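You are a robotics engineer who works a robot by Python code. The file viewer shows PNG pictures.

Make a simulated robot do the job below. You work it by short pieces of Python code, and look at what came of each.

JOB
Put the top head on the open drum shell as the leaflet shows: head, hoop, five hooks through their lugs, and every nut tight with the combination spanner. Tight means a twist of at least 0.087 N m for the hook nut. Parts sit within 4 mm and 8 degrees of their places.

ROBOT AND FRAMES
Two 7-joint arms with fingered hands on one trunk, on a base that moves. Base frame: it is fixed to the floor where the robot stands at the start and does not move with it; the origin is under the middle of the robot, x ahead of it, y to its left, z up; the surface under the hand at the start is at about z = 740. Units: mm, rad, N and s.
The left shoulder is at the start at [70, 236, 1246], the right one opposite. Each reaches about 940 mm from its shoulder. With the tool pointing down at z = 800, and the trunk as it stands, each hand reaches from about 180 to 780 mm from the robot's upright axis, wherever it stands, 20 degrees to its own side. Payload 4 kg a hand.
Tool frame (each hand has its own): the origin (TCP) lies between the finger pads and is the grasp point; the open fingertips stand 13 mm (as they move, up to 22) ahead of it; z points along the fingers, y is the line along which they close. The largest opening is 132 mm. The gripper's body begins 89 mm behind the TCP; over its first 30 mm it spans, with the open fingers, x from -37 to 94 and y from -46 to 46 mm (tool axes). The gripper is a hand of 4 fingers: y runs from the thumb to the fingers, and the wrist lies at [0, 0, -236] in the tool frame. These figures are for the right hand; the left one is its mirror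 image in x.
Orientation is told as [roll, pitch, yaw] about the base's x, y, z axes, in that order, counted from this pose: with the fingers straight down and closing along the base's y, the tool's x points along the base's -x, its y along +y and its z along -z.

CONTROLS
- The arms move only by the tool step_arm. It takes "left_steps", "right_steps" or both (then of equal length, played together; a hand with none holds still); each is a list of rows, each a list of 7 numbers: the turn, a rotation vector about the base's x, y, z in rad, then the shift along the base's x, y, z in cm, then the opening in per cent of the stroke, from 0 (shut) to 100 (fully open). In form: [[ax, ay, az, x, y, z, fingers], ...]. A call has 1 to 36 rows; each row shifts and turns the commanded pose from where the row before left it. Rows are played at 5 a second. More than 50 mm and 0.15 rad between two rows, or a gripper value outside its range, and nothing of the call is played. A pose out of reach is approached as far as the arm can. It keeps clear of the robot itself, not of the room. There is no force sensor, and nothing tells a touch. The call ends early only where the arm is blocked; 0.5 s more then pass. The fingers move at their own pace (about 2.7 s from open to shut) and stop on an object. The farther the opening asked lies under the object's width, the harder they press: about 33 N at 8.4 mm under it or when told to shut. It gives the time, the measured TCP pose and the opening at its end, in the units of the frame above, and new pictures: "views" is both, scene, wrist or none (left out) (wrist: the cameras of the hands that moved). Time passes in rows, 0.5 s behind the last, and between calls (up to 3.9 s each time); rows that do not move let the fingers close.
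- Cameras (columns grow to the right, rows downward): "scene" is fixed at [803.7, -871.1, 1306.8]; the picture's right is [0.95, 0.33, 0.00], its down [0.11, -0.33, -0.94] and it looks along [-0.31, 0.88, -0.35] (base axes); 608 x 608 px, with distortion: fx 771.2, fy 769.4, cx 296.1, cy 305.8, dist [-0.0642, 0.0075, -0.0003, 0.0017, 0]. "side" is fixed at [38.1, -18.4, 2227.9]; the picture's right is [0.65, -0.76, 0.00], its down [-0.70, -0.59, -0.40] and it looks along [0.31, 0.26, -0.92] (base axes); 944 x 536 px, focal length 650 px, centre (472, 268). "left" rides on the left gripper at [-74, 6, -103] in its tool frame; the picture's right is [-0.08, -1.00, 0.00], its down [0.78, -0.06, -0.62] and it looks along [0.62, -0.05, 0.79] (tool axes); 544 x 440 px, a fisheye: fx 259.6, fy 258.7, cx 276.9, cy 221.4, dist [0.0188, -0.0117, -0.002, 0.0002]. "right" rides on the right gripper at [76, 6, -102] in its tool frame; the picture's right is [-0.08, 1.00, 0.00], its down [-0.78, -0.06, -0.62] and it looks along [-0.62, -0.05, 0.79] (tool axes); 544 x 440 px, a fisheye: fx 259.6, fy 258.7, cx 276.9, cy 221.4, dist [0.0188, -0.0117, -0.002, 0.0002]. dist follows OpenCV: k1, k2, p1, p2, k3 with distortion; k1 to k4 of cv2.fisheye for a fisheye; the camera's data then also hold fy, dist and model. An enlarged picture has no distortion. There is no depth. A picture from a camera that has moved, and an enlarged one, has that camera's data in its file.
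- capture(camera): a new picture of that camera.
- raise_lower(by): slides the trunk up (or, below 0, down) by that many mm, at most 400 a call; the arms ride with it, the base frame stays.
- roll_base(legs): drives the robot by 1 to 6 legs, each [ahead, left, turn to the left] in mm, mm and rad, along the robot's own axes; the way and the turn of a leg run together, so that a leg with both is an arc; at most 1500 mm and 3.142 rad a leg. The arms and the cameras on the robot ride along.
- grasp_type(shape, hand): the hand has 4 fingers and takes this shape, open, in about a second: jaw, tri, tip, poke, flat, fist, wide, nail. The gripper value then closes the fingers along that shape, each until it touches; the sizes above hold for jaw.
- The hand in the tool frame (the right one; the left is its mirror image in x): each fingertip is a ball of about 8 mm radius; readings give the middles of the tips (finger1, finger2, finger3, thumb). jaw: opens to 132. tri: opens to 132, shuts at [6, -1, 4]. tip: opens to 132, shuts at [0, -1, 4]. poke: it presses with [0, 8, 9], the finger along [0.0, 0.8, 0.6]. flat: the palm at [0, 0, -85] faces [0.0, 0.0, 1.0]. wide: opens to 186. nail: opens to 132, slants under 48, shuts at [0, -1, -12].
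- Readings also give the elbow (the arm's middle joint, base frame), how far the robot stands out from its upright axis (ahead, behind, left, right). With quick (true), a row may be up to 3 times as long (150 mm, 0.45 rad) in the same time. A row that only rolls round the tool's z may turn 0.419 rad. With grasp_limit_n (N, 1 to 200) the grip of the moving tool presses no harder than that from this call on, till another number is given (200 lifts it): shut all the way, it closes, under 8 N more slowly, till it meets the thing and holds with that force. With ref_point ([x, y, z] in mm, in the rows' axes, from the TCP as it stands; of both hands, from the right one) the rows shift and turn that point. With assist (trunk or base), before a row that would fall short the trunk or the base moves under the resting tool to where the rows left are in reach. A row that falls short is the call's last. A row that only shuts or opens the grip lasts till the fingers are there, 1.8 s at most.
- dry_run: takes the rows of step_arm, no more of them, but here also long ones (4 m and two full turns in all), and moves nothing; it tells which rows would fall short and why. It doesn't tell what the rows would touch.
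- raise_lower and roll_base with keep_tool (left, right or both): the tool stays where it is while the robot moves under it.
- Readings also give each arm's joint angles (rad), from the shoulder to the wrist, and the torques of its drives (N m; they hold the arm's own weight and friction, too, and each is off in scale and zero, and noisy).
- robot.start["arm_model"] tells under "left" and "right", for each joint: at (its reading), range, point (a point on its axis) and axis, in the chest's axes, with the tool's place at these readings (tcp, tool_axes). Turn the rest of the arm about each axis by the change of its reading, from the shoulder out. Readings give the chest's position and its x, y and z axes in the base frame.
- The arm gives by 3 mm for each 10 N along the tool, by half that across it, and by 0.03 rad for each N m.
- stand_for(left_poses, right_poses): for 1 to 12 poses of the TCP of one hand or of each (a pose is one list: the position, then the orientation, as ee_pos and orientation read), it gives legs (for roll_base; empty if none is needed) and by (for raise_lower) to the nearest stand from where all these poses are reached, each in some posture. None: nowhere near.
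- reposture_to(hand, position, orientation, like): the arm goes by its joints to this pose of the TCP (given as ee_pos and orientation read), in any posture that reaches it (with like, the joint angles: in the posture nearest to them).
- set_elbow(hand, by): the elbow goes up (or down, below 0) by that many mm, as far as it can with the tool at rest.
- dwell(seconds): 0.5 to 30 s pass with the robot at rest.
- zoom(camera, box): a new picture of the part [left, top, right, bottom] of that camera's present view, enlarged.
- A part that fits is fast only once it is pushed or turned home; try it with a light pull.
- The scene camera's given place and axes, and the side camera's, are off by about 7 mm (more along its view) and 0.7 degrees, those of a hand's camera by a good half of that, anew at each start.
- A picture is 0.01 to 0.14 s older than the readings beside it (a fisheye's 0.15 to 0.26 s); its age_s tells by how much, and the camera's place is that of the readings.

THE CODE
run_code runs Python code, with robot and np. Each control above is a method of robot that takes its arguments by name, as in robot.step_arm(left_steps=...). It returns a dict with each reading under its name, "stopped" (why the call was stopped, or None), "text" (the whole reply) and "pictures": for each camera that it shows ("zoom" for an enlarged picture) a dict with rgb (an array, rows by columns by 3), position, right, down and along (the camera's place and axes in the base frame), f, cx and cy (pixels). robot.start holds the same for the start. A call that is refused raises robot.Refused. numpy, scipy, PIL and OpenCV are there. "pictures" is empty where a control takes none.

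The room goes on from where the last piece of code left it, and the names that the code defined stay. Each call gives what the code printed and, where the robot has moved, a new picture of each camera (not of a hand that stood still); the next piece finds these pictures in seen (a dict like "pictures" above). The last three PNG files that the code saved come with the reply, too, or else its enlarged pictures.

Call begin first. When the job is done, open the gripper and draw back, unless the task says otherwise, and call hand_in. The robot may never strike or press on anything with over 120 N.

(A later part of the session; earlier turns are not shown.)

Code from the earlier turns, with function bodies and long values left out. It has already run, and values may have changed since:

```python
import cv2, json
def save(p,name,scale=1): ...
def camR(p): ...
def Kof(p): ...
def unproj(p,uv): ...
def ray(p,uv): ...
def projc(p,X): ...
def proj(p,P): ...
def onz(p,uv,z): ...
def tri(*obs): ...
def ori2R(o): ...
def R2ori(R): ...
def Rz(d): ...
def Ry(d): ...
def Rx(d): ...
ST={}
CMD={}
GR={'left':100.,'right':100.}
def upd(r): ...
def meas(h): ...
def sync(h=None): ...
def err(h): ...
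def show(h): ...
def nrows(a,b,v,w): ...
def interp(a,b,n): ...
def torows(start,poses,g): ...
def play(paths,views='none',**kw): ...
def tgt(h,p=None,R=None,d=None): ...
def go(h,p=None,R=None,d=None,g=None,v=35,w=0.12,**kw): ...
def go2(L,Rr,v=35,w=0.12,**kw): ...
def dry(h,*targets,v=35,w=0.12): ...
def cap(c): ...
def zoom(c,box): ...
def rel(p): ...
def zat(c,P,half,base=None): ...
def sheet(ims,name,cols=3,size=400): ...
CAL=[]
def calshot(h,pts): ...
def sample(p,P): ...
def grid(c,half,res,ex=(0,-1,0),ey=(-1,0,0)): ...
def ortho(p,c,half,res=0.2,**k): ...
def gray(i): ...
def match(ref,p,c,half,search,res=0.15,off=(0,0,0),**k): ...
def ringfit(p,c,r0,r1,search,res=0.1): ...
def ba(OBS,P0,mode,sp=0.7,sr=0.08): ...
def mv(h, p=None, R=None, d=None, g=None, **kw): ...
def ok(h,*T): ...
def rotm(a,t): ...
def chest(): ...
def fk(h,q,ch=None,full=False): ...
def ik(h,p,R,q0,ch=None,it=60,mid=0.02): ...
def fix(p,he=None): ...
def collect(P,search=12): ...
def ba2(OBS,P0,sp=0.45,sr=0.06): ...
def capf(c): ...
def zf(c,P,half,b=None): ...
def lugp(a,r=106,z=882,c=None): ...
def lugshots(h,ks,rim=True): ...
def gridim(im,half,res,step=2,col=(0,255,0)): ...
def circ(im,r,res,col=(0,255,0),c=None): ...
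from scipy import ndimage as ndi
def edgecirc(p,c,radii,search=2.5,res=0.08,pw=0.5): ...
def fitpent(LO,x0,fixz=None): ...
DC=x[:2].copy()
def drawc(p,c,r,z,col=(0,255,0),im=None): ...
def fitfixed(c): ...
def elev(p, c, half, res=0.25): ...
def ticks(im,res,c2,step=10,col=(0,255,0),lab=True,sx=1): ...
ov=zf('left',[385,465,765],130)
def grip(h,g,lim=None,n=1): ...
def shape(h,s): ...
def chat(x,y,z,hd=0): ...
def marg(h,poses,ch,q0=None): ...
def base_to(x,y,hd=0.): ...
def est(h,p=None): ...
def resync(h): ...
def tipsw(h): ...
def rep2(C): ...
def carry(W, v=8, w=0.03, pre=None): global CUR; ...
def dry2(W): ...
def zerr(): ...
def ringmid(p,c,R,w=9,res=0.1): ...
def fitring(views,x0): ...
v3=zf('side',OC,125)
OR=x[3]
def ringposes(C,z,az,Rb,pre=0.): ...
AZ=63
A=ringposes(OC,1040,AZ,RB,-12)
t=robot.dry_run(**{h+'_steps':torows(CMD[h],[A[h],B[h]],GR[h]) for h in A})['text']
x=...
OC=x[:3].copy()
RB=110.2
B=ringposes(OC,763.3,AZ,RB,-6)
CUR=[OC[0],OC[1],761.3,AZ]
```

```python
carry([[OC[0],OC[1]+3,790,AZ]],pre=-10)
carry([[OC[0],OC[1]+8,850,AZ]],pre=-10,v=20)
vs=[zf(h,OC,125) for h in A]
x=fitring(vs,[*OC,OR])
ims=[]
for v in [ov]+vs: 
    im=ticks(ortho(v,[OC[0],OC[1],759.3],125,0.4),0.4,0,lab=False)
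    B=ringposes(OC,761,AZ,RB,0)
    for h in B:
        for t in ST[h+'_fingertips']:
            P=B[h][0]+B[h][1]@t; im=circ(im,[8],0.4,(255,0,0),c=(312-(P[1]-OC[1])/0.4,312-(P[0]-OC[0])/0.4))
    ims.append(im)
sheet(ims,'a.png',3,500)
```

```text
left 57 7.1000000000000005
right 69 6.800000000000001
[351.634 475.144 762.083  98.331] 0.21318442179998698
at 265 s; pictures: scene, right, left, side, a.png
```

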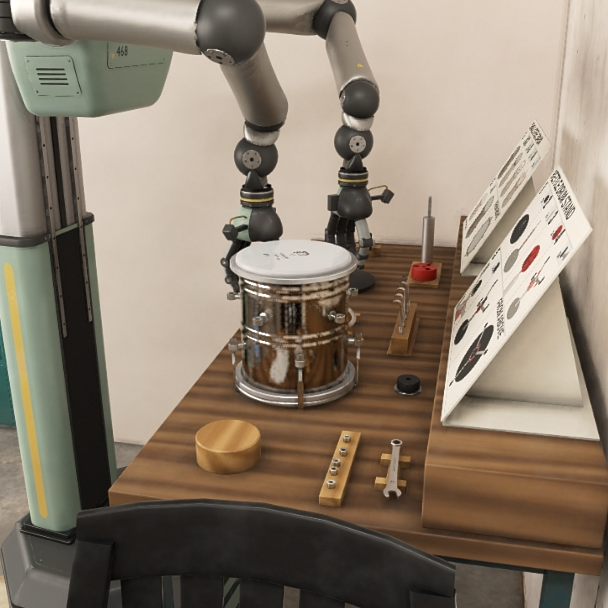

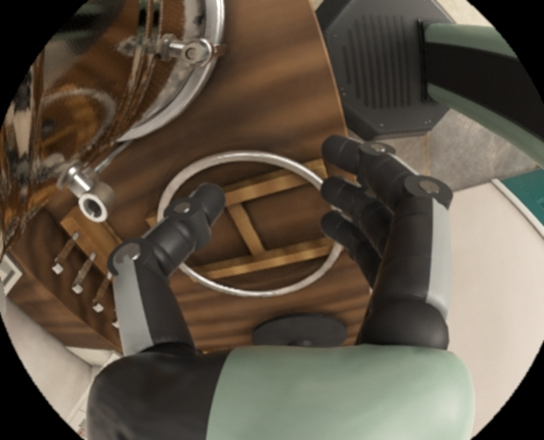

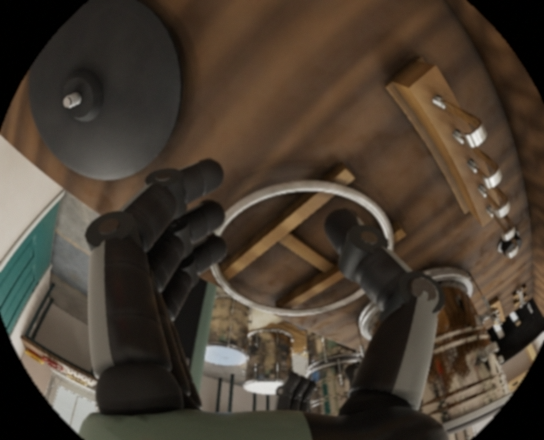

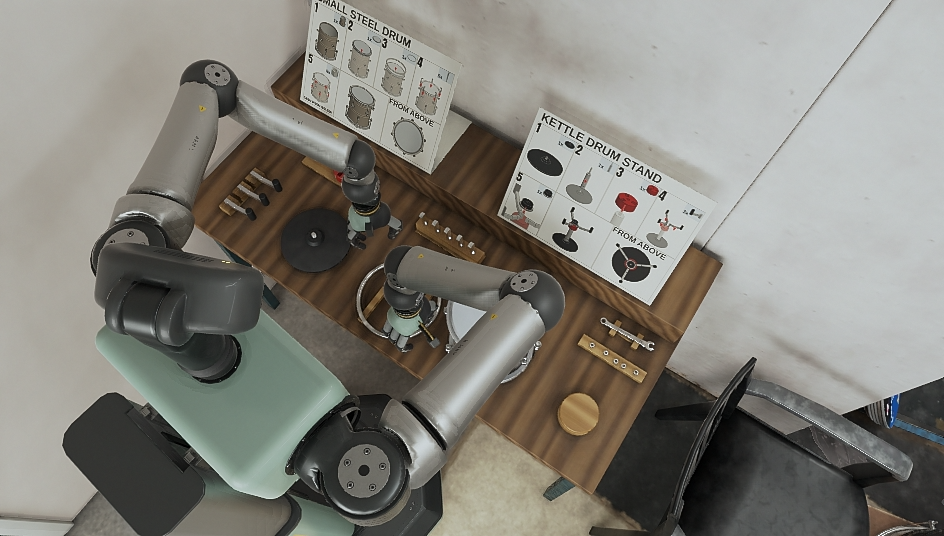

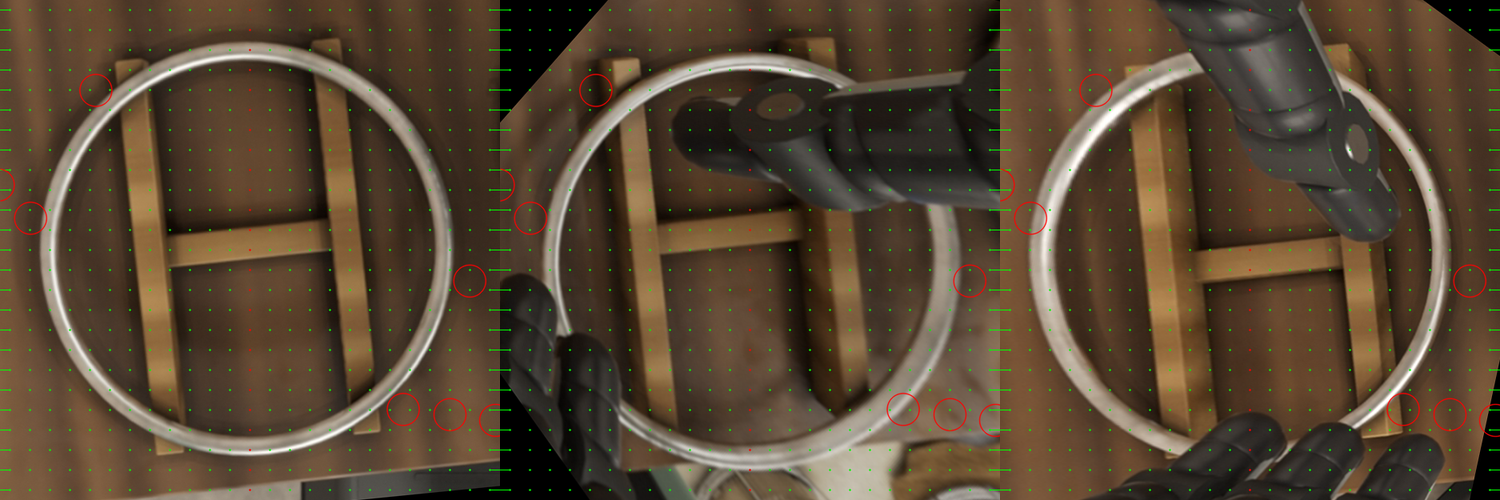

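```python
def zscan(p1,p2,c,half,zs,res=0.25,hp=12):
    out=[]
    for z in zs:
        a=[gray(ortho(p,[c[0],c[1],z],half,res)) for p in(p1,p2)]
        a=[ndi.gaussian_filter(i,2)-ndi.gaussian_filter(i,hp) for i in a]
        out.append(np.corrcoef(a[0].ravel(),a[1].ravel())[0,1])
    i=int(np.argmax(out)); return zs[i],round(out[i],2)
zs_=np.arange(732,765,0.25)
print('table',zscan(fix(CAL[1]['z'][1]),fix(CAL[4]['z'][1]),[535,0],(30,10),zs_,hp=30),zscan(fix(CAL[3]['z'][1]),fix(CAL[5]['z'][1]),[595,20],(25,8),zs_,hp=30))
def strip(p,c,u,z0,half=14,res=0.05):
    u=np.array(u,float); return ortho(p,[c[0],c[1],z0],(half,4),res,ex=u,ey=np.cross(u,[0,0,1]))
ims=[]
for c in[(352,573),(352,377),(400,535)]:
    for v in vs+[zf('side',[*c,760],40)]:
        im=strip(v,c,(0,1,0),760)
        for k in range(-12,13,2): cv2.line(im,(int(280+k*20),0),(int(280+k*20),20 if k else 60),(0,255,0),1)
        ims.append(im); print(c,v['cam'],(np.array([*c,760])-v['position'])[1]/(760-v['position'][2]))
save(np.vstack([np.hstack(ims[i:i+3]) for i in(0,3,6)]),'a.png',0.8)
```

```text
table (np.float64(748.25), np.float64(0.87)) (np.float64(744.25), np.float64(0.93))
(352, 573) left 0.40922695228410827
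(352, 573) right -1.3299841408300093
(352, 573) side -0.40289373304925447
(352, 377) left 1.4248364197169232
(352, 377) right -0.3840648913091042
(352, 377) side -0.27052909592650815
(400, 535) left 0.6061308286231234
(400, 535) right -1.1465916332698338
(400, 535) side -0.3772312013621914
at 265 s; pictures: a.png
```

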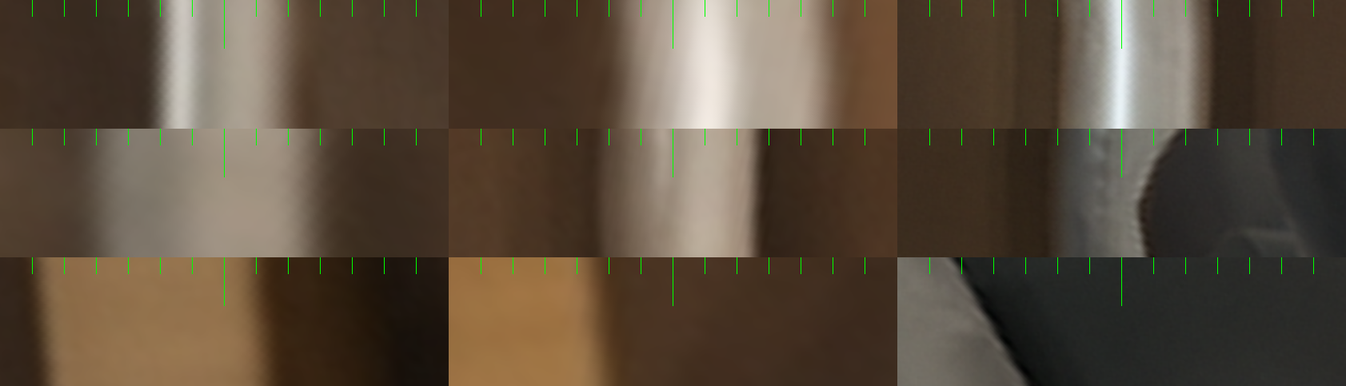

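```python
OC=np.array([351.6,475.3,760.7]); AZ=66; RB=110.6
CUR=[OC[0],OC[1],790,AZ]; B=ringposes(OC,790,AZ,RB,-7); go2(B['left'],B['right'],v=15)
carry([[OC[0],OC[1],765,AZ]],pre=-7,v=6)
resync('left');resync('right')
carry([[OC[0],OC[1],758.2,AZ]],pre=-6,v=3); rep2(OC[:2])
for pre in[-3,-1,1,2.5,4]: carry([CUR],pre=pre); print(pre); rep2(OC[:2])
ims=[drawc(zf(h,meas(h)[0],70),CUR,98.3,760.7) for h in A]
PRE=4
carry([[OC[0],OC[1],765,AZ]],v=2); rep2(OC[:2])
sheet(ims+[drawc(zf(h,meas(h)[0],70),CUR,98.3,767.5) for h in A],'a.png',2,500)
```

```text
left err [-0.012 -0.123 -0.681] [0.198 0.129 0.326] r [116.584 117.089] z [757.979 759.331] [[22.9, 33.2, 4.4], [-0.4, -34.7, 2.8]] 50.2
right err [1.404 0.214 0.857] [-0.211 -0.442  0.143] r [115.676 116.659] z [758.267 761.285] [[-23.5, 33.6, 5.2], [0.5, -34.6, 2.8]] 50.2
-3
left err [ 0.293  0.906 -0.018] [0.24  0.09  0.326] r [114.788 115.209] z [758.619 759.994] [[22.9, 33.2, 4.4], [-0.4, -34.7, 2.8]] 50.2
right err [0.492 0.425 0.631] [-0.096 -0.452  0.143] r [113.269 113.686] z [758.089 761.059] [[-23.5, 33.6, 5.2], [0.5, -34.6, 2.8]] 50.2
-1
left err [ 0.522  0.695 -0.181] [0.198 0.129 0.326] r [112.698 113.308] z [758.479 759.831] [[22.9, 33.2, 4.4], [-0.4, -34.7, 2.8]] 50.2
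right err [ 1.405 -0.297  0.296] [-0.196 -0.271  0.085] r [111.268 112.476] z [757.808 760.621] [[-23.5, 33.6, 5.2], [0.5, -34.6, 2.8]] 50.2
1
left err [ 0.77   0.81  -0.918] [0.24  0.09  0.326] r [110.943 111.672] z [757.719 759.094] [[22.9, 33.2, 4.4], [-0.4, -34.7, 2.8]] 49.8
right err [ 1.089 -1.666  0.59 ] [-0.186 -0.156  0.085] r [110.599 111.077] z [758.169 760.541] [[-23.5, 33.6, 5.2], [-0.4, -34.0, 3.1]] 50.2
2.5
left err [1.348 1.539 0.664] [0.276 0.213 0.383] r [110.262 110.809] z [759.391 760.909] [[22.9, 33.2, 4.4], [0.0, -34.2, 2.5]] 49.7
right err [ 0.359 -1.703  1.072] [-0.31  -0.26   0.028] r [109.659 110.499] z [758.536 760.692] [[-23.5, 33.6, 5.2], [0.3, -33.7, 3.5]] 50.0
4
left err [ 1.765  2.015 -0.41 ] [0.36  0.136 0.555] r [109.24  110.133] z [758.271 759.835] [[22.9, 33.2, 4.4], [0.0, -34.2, 2.5]] 50.0
right err [ 0.34  -2.092  0.978] [-0.358 -0.141 -0.201] r [109.233 109.61 ] z [758.585 760.531] [[-23.2, 34.6, 5.1], [0.3, -33.7, 3.5]] 50.0
left err [ 1.015  3.465 -1.61 ] [0.36  0.136 0.555] r [111.296 110.393] z [762.677 763.829] [[22.9, 34.3, 5.6], [0.3, -35.0, 4.1]] 49.5
right err [ 0.715 -2.974 -0.875] [-0.353 -0.084 -0.086] r [108.2   109.425] z [763.966 764.941] [[-23.8, 32.9, 4.7], [-0.7, -35.2, 4.0]] 50.2
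at 273 s; pictures: scene, right, left, side, a.png
```

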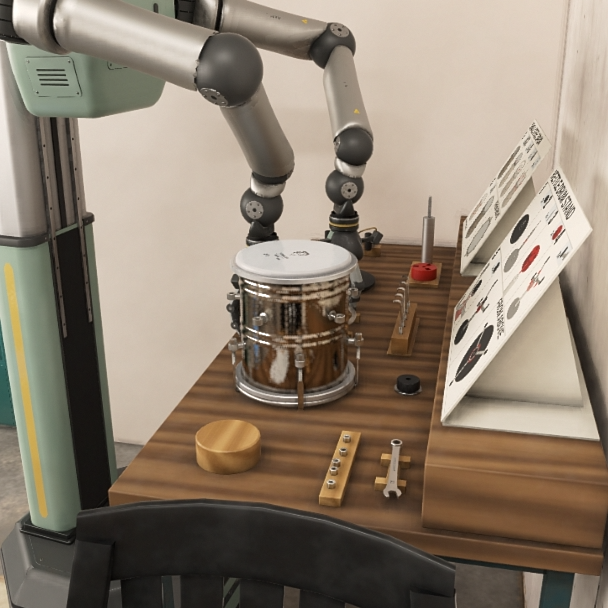

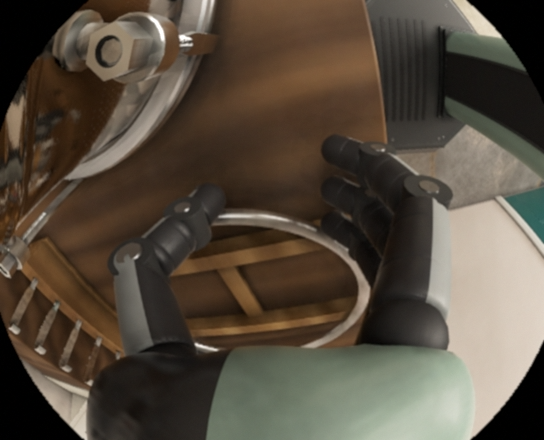

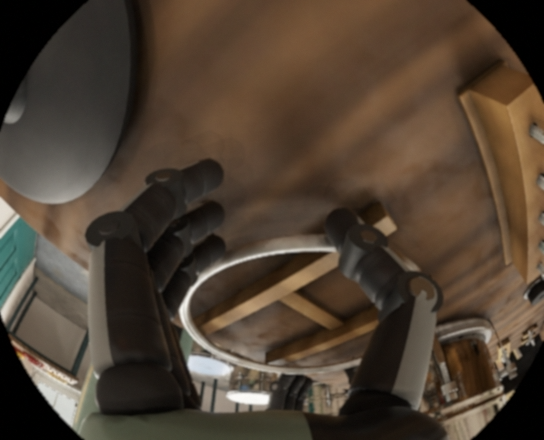

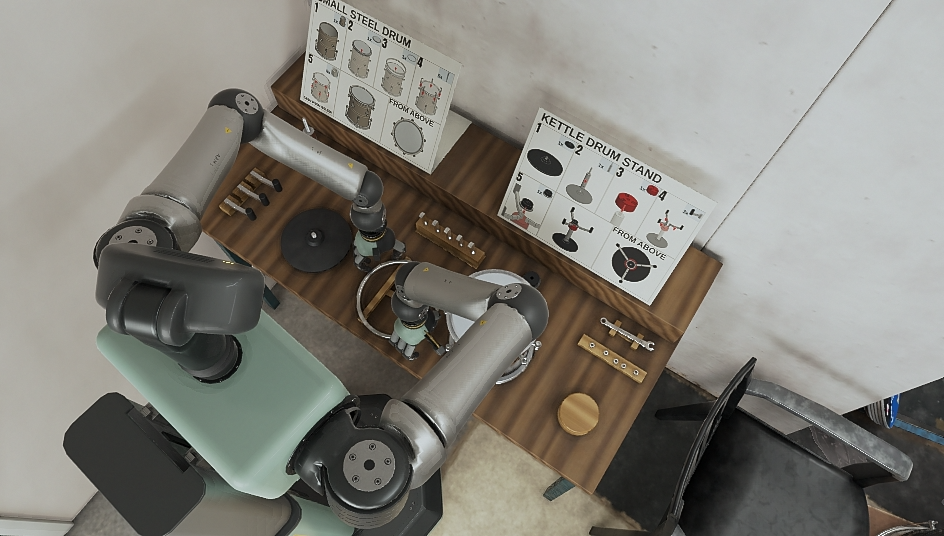

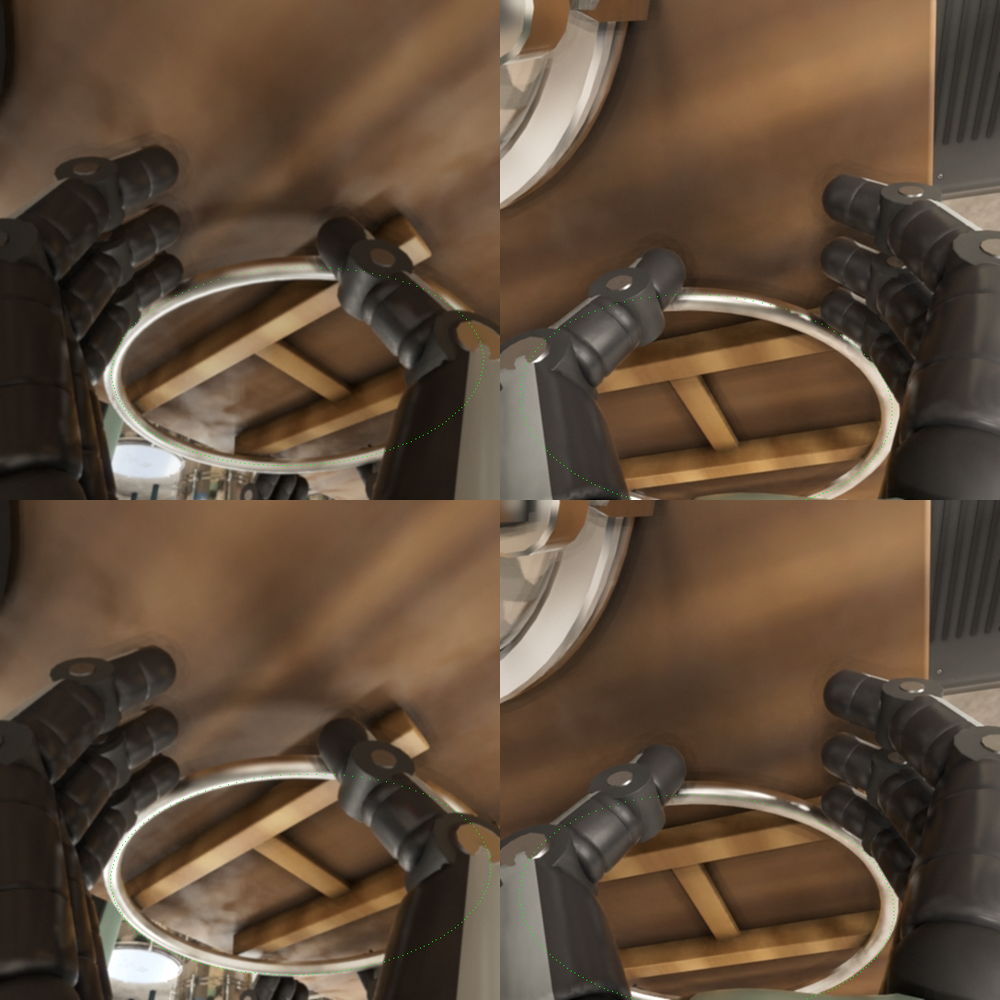

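```python
def tubepos(h,C,az):
    # far (upper) silhouette of the tube between the fingertips, at azimuth az; returns strip image
    u=np.array([np.cos(np.radians(az)),np.sin(np.radians(az)),0]); c=np.array([C[0],C[1],C[2]])+98.3*u
    v=zf(h,c,20); im=strip(v,c,u,c[2]); prof=im.mean(0).astype(float); s=prof[:,2]
    i=np.argmax(ndi.gaussian_filter1d(s,6,order=1)); d=c-v['position']; sl=(d@u)/d[2]
    return (i-280)*0.05+4.3*np.sqrt(1+sl*sl),sl
def hoopz(C):
    a,sa=tubepos('left',C,CUR[3]); b,sb=tubepos('right',C,CUR[3]+180)
    return -(a+b)/(sa+sb)+C[2],(a-b)/2
for i in range(3):
    print(ST['time_s'],hoopz([OC[0],OC[1],764.]),zerr()); upd(robot.dwell(seconds=2))
save(np.zeros((8,8,3)),'a.png')
```

```text
273.0 (np.float64(760.0082160090202), np.float64(-1.9965936250245004)) [-1.61  -0.875]
275.0 (np.float64(760.0655319601892), np.float64(-1.7411194252386832)) [-1.51  -0.475]
277.0 (np.float64(760.306740193188), np.float64(-2.699886834965479)) [-1.464 -0.725]
at 279 s; pictures: scene, side, a.png
```

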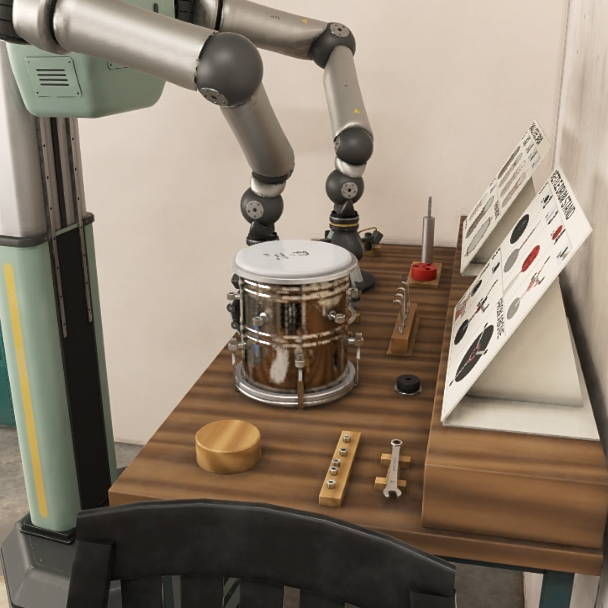

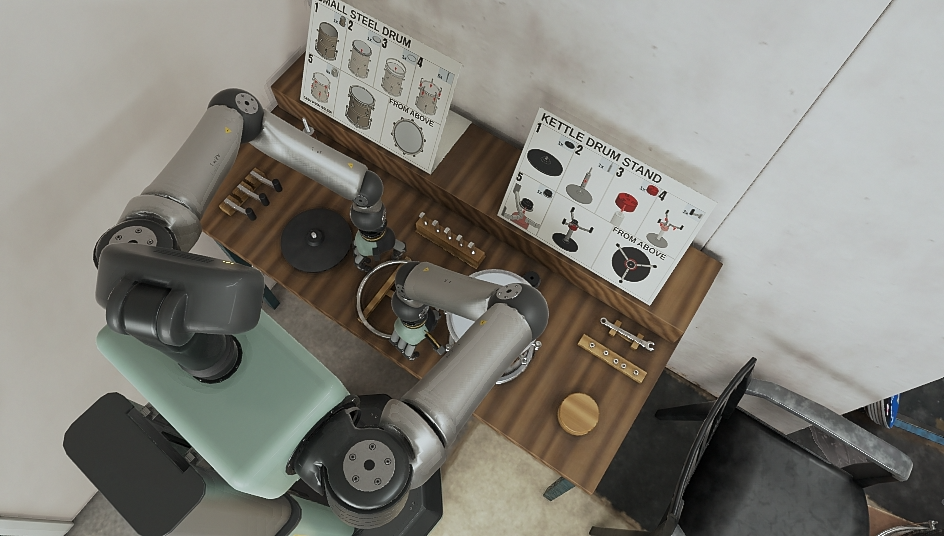

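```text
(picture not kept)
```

```python
ims=[]
for h in('left','right'):
    T=tipsw(h)
    for t in T[2:]:
        z=zf(h,t,28); im=drawc(z,CUR,98.3,760.7); uv=proj(z,t)[0]; r=8/np.linalg.norm(t-z['position'])*z['f']
        cv2.circle(im,(int(uv[0]),int(uv[1])),int(r),(255,0,0),1); ims.append(im)
sheet(ims,'a.png',2,544)
save(drawc(zf('side',OC,130),CUR,98.3,760.7),'b.png')
print(ST['left_joint torques'],ST['right_joint torques'])
```

```text
[17.06, -2.2, 8.34, 3.23, 0.76, 1.2, -0.32] [17.73, -3.96, 8.85, -0.12, 1.68, -0.61, -0.18]
at 279 s; pictures: a.png, b.png
```

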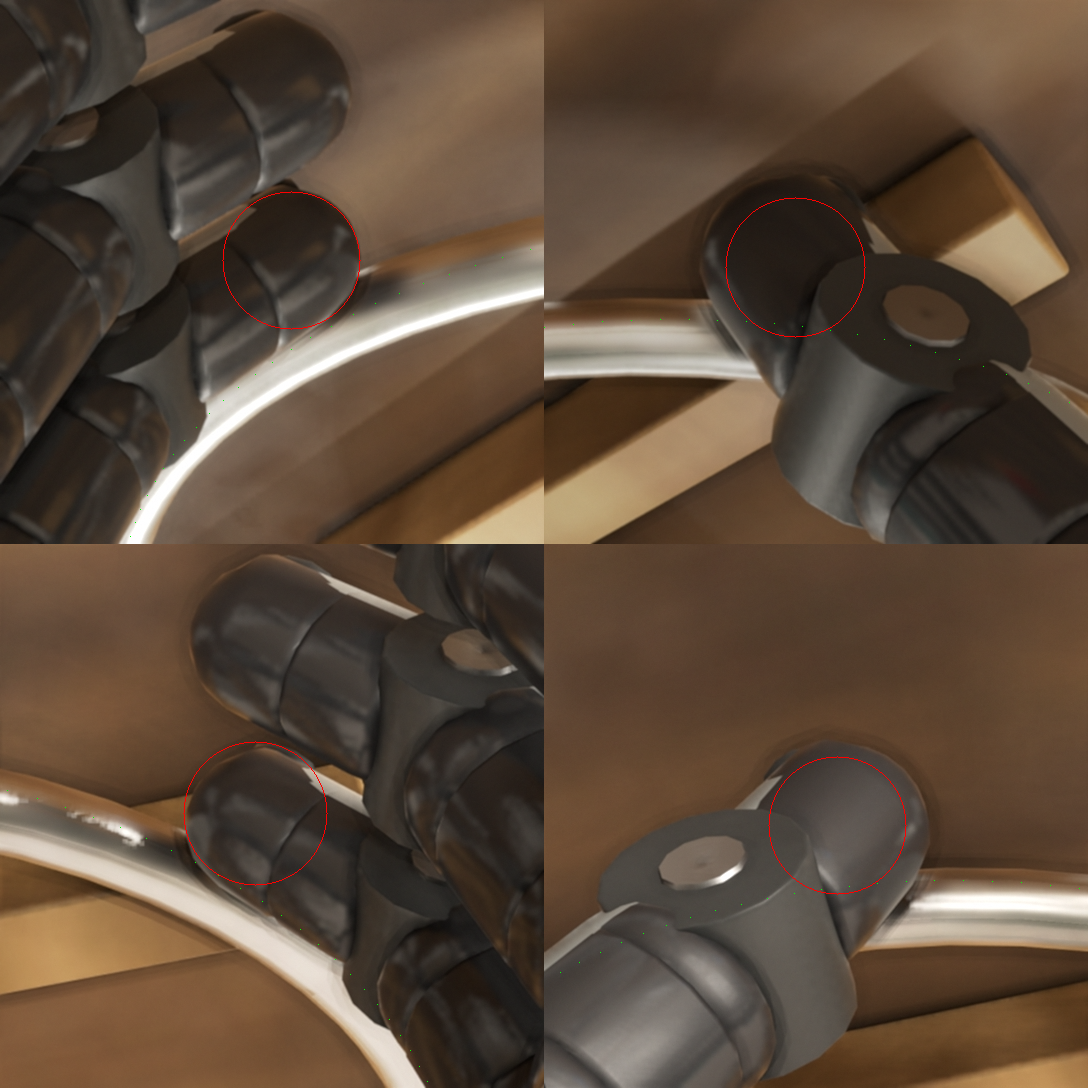

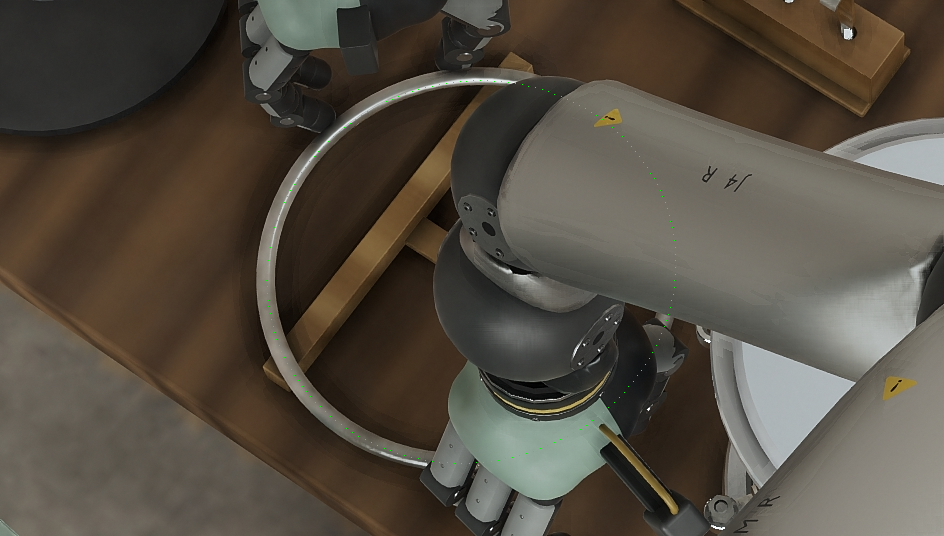

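```python
carry([[OC[0],OC[1],760,AZ]],v=2)
for pre in[2,0,-2]: carry([CUR],pre=pre)
carry([[OC[0],OC[1],755.6,AZ]],v=2,pre=-2); rep2(OC[:2])
for pre in[0,2,4,5.5]: carry([CUR],pre=pre)
rep2(OC[:2]); PRE=5.5
def hoopviews(z):
    ims=[]
    for h,az in(('left',CUR[3]),('right',CUR[3]+180)):
        c=np.array([CUR[0]+98.3*np.cos(np.radians(az)),CUR[1]+98.3*np.sin(np.radians(az)),z]); v=zf(h,c,42)
        a=np.radians(az+np.linspace(-25,25,30)); uv=proj(v,np.c_[CUR[0]+98.3*np.cos(a),CUR[1]+98.3*np.sin(a),np.full(30,z)])
        im=v['rgb'].copy(); cv2.polylines(im,[uv.astype(np.int32)],False,(0,255,0),1,cv2.LINE_AA); ims.append(im[170:380])
    return np.hstack(ims)
i1=hoopviews(760.7)
carry([[OC[0],OC[1],765,AZ]],v=2); carry([[OC[0],OC[1],775,AZ]],v=4); rep2(OC[:2]); i2=hoopviews(779)
upd(robot.dwell(seconds=5)); i3=hoopviews(779)
save(np.vstack([i1,i2,i3]),'a.png'); print(ST['left_joint torques'],ST['right_joint torques'])
```

```text
left err [ 0.875 -0.063 -0.399] [0.234 0.252 0.268] r [112.713 113.701] z [755.451 757.247] [[23.3, 33.3, 4.7], [-0.2, -34.0, 2.5]] 49.9
right err [1.396 0.219 2.49 ] [-0.186 -0.156  0.028] r [112.003 112.444] z [757.573 759.043] [[-22.8, 33.0, 5.1], [0.0, -34.4, 3.9]] 49.9
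left err [ 3.139  2.931 -1.402] [0.243 0.01  0.555] r [108.961 110.93 ] z [753.679 754.447] [[22.7, 33.1, 5.3], [-0.6, -34.0, 4.4]] 49.4
right err [ 1.321 -4.09   1.075] [-0.389  0.15  -0.202] r [108.29 110.03] z [756.73 756.96] [[-23.4, 34.3, 4.6], [0.2, -33.7, 4.4]] 50.0
left err [ 1.045  3.612 -1.434] [0.444 0.058 0.556] r [109.376 109.01 ] z [773.501 773.905] [[22.8, 33.1, 4.9], [0.4, -34.9, 4.2]] 50.4
right err [-0.583 -3.146 -0.909] [-0.451  0.098 -0.202] r [107.693 110.051] z [773.187 774.415] [[-23.3, 32.2, 5.5], [1.0, -34.9, 4.4]] 49.6
[16.71, -3.07, 9.19, 3.81, 1.3, 1.59, -0.29] [18.29, -4.14, 10.59, -0.24, 2.46, -0.72, -0.29]
at 293 s; pictures: scene, right, left, side, a.png
```

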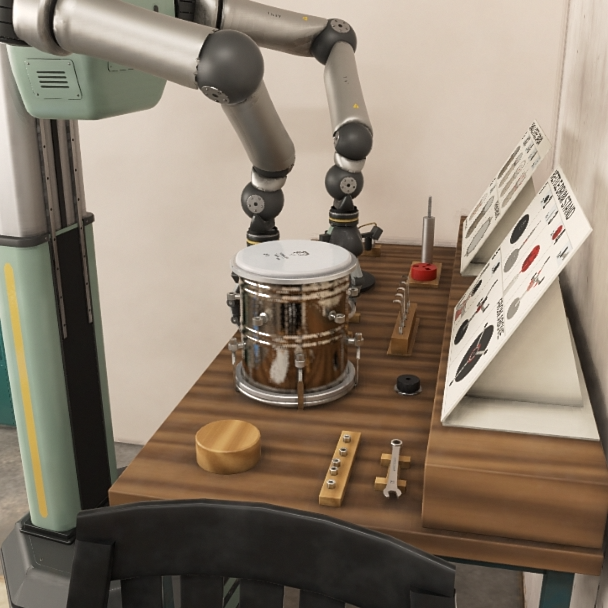

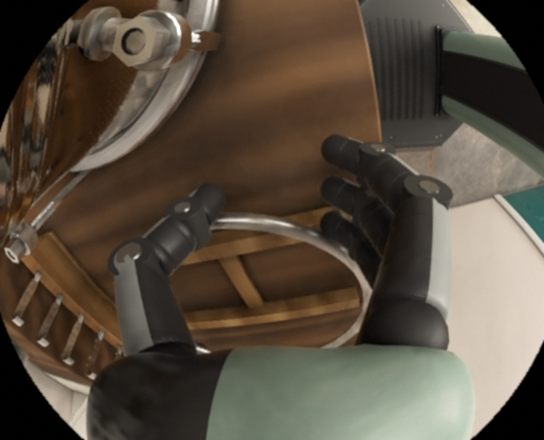

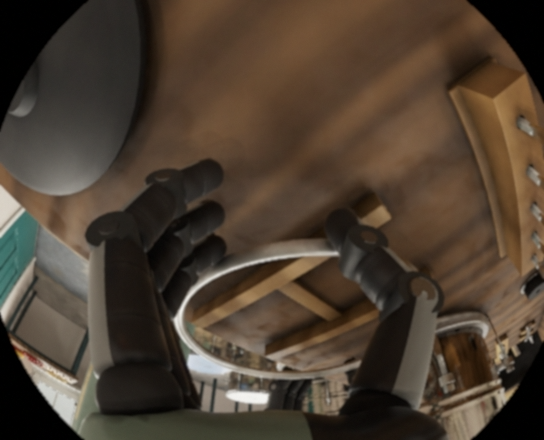

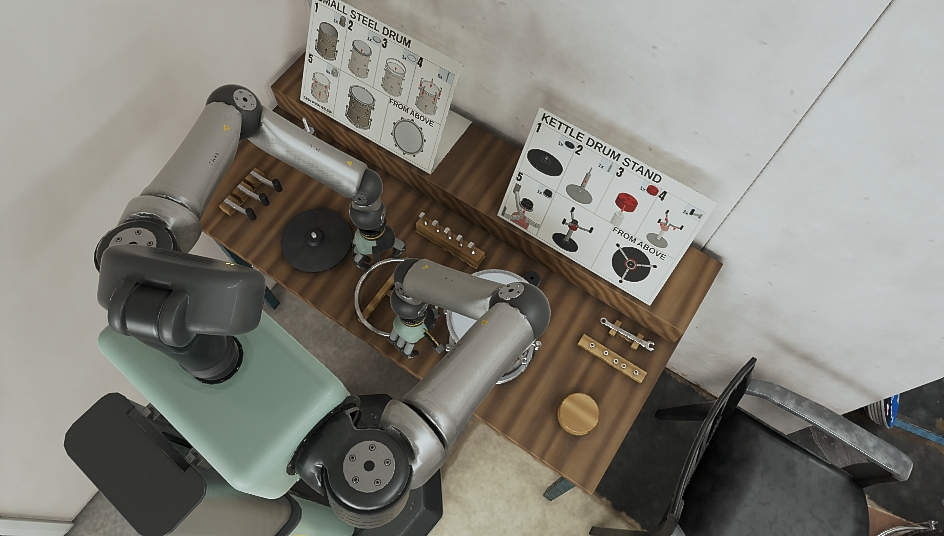

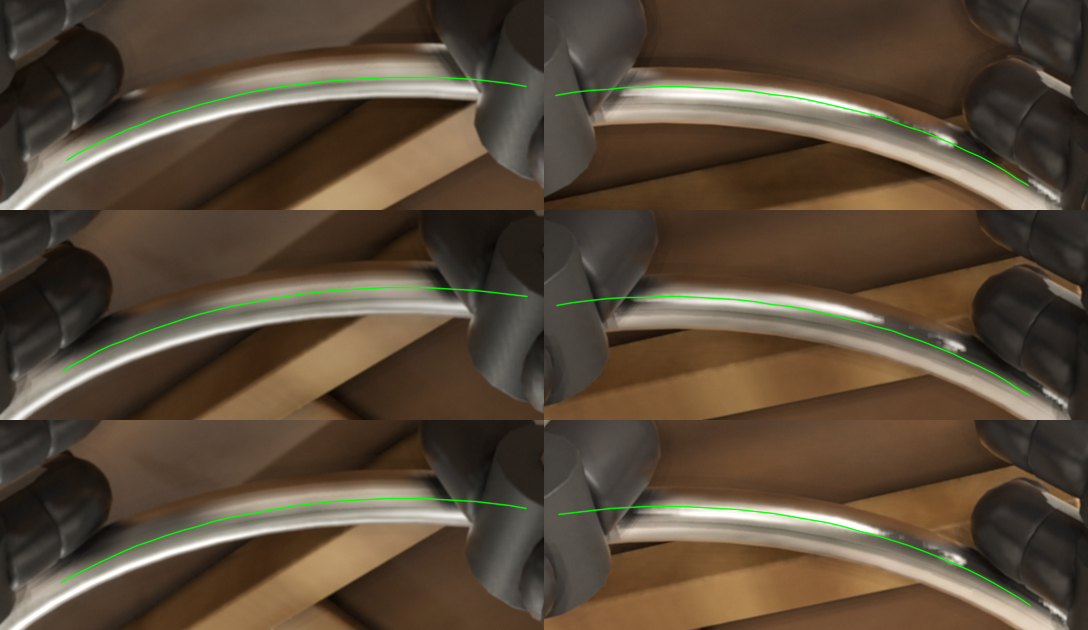

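```python
W=[[OC[0],OC[1]+25,810,66],[OC[0]+5,OC[1]+25,1000,66],[385,380,1000,75],[*DC,1000,82]]
if dry2(W+[[*DC,955,82]]):
    carry(W,v=7,w=0.02); carry([[*DC,972,82]],v=4); rep2(DC)
    save(hoopviews(976.5),'a.png')
    z=zf('scene',[*DC,960],125); save(drawc(z,DC,98.3,976.5),'b.png',1.5)
    z=zf('side',[*DC,970],125); save(drawc(z,DC,98.3,976.5),'c.png')
```

```text
every row is in reach
left 
left err [1.328 1.756 0.611] [ 0.512 -0.004  0.025] r [107.536 106.923] z [972.411 974.015] [[22.8, 33.1, 4.9], [1.0, -34.6, 3.2]] 50.1
right err [ 1.29  -3.742 -0.298] [-0.067  0.046 -0.331] r [107.64  109.654] z [970.961 972.517] [[-23.3, 32.2, 5.5], [-0.2, -35.1, 3.9]] 49.3
at 312 s; pictures: scene, right, left, side, a.png, b.png, c.png
```

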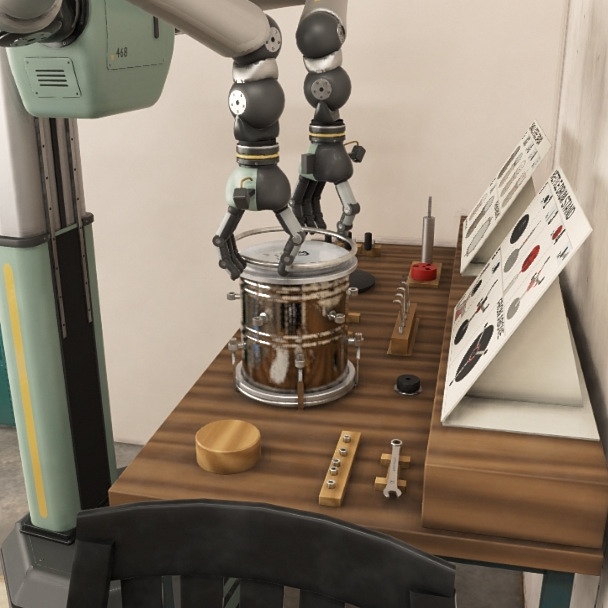

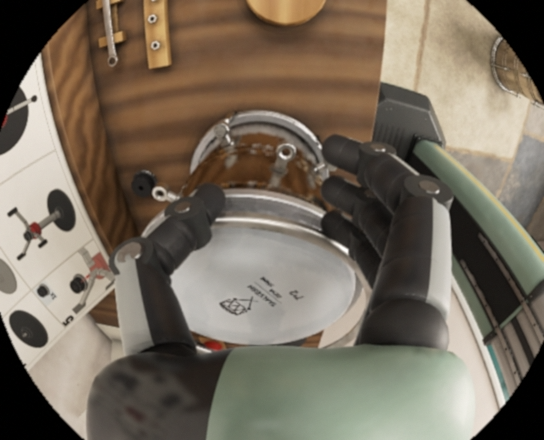

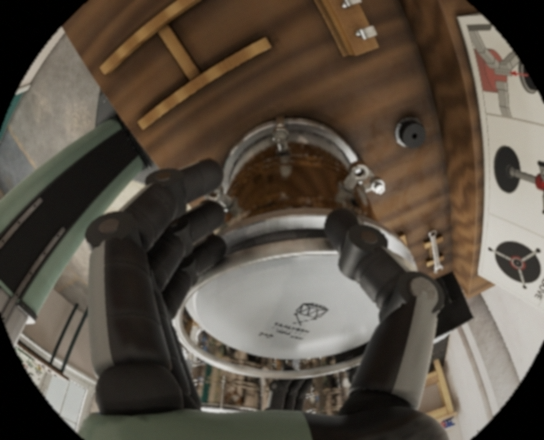

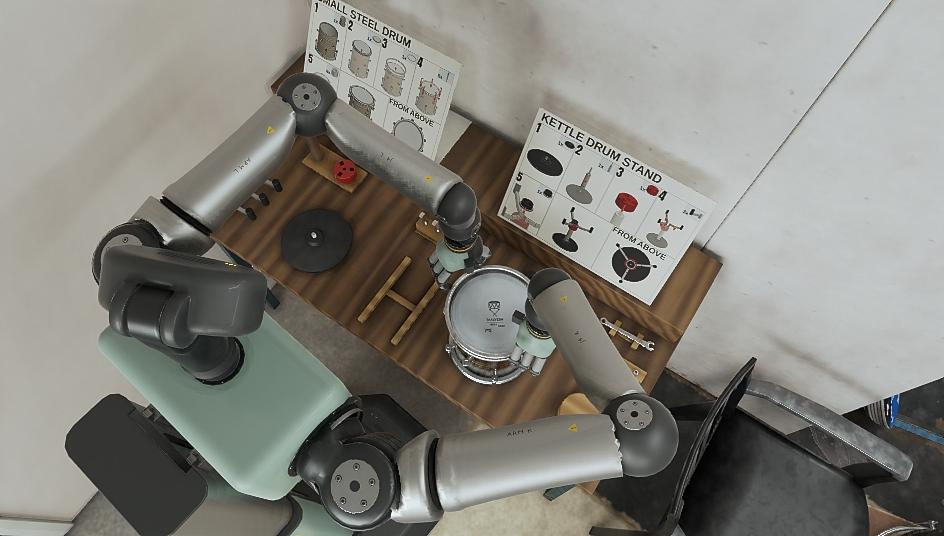

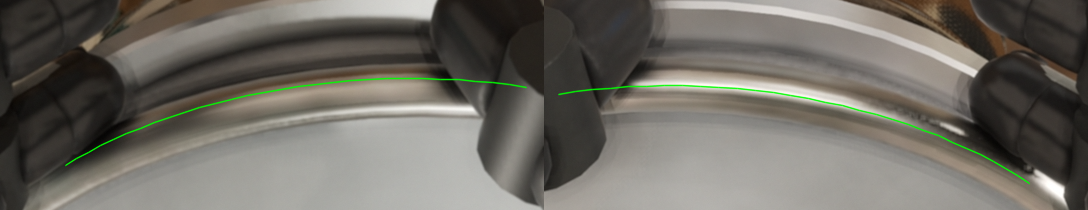

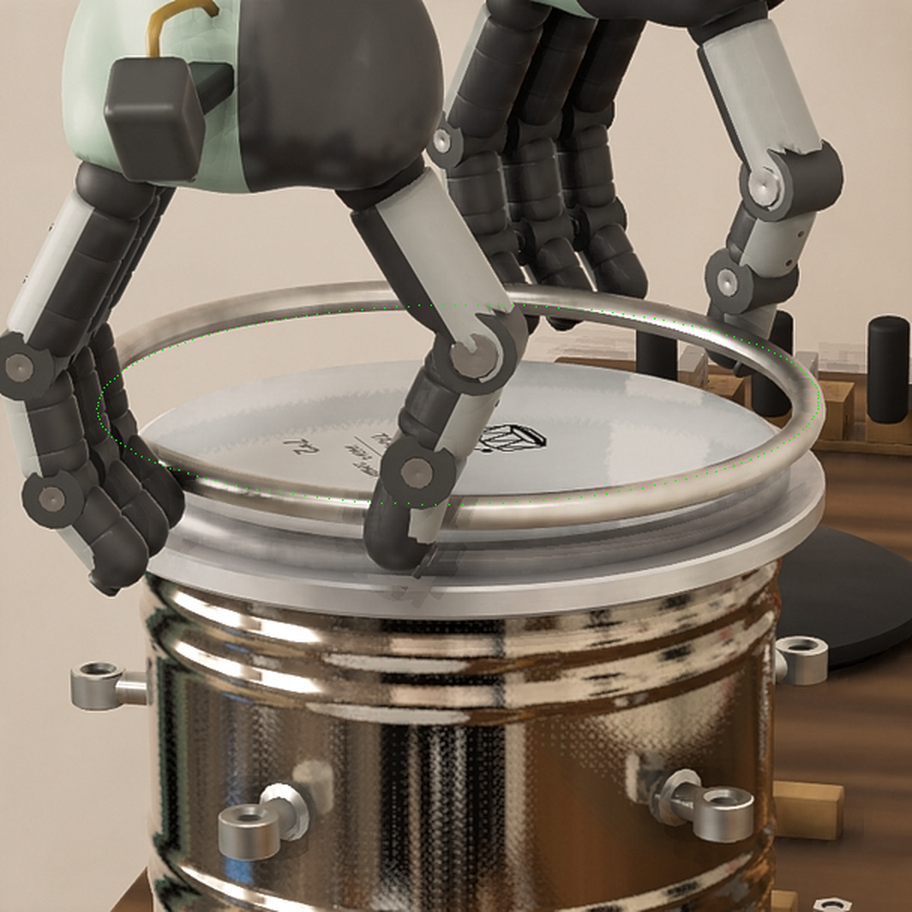

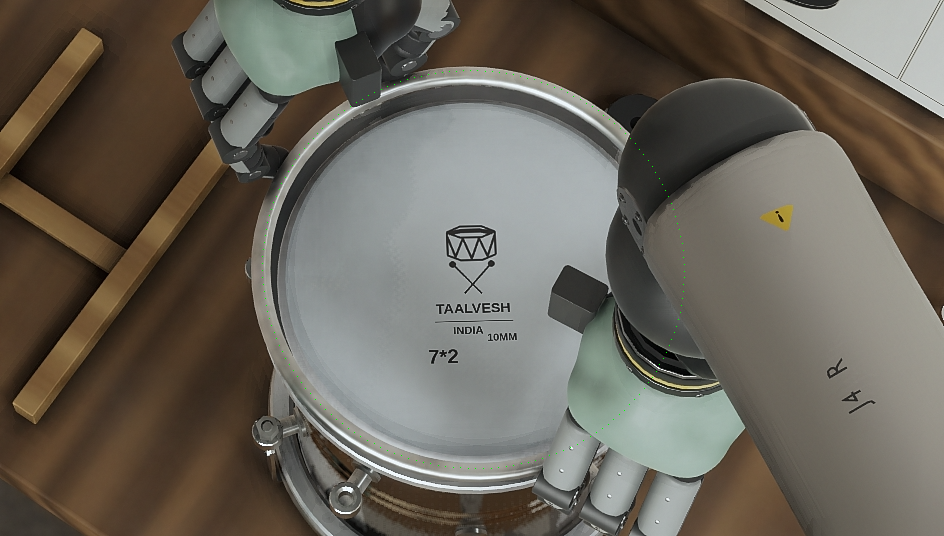

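```python
C2=DC+[-1.2,0.8]
carry([[*C2,964,82]],v=2); print(zerr())
carry([[*C2,960.5,82]],v=1.5); print(zerr())
carry([[*C2,958,82]],v=1.5,pre=4); print(zerr())
for zz,pre in[(957,2.5),(956.5,1),(956.5,-0.5),(956.5,-2),(956.5,-5),(956.5,-12)]: carry([[*C2,zz,82]],v=1.5,pre=pre); print(pre,zerr())
carry([[*DC,1020,82]],pre=-14,v=20)
z=zf('scene',[*DC,950],125); save(drawc(z,DC,98.3,960),'b.png',1.5)
z=zf('side',[*DC,970],125); save(drawc(z,DC,98.3,960),'c.png')
save(hoopviews(960),'a.png')
```

```text
[ 0.088 -0.485]
[-1.462 -0.235]
[-1.288 -0.342]
2.5 [-1.336  0.59 ]
1 [-1.289 -0.488]
-0.5 [0.534 1.662]
-2 [-1.189  0.599]
-5 [-1.489  1.299]
-12 [-0.389  0.699]
at 321 s; pictures: scene, right, left, side, b.png, c.png, a.png
```

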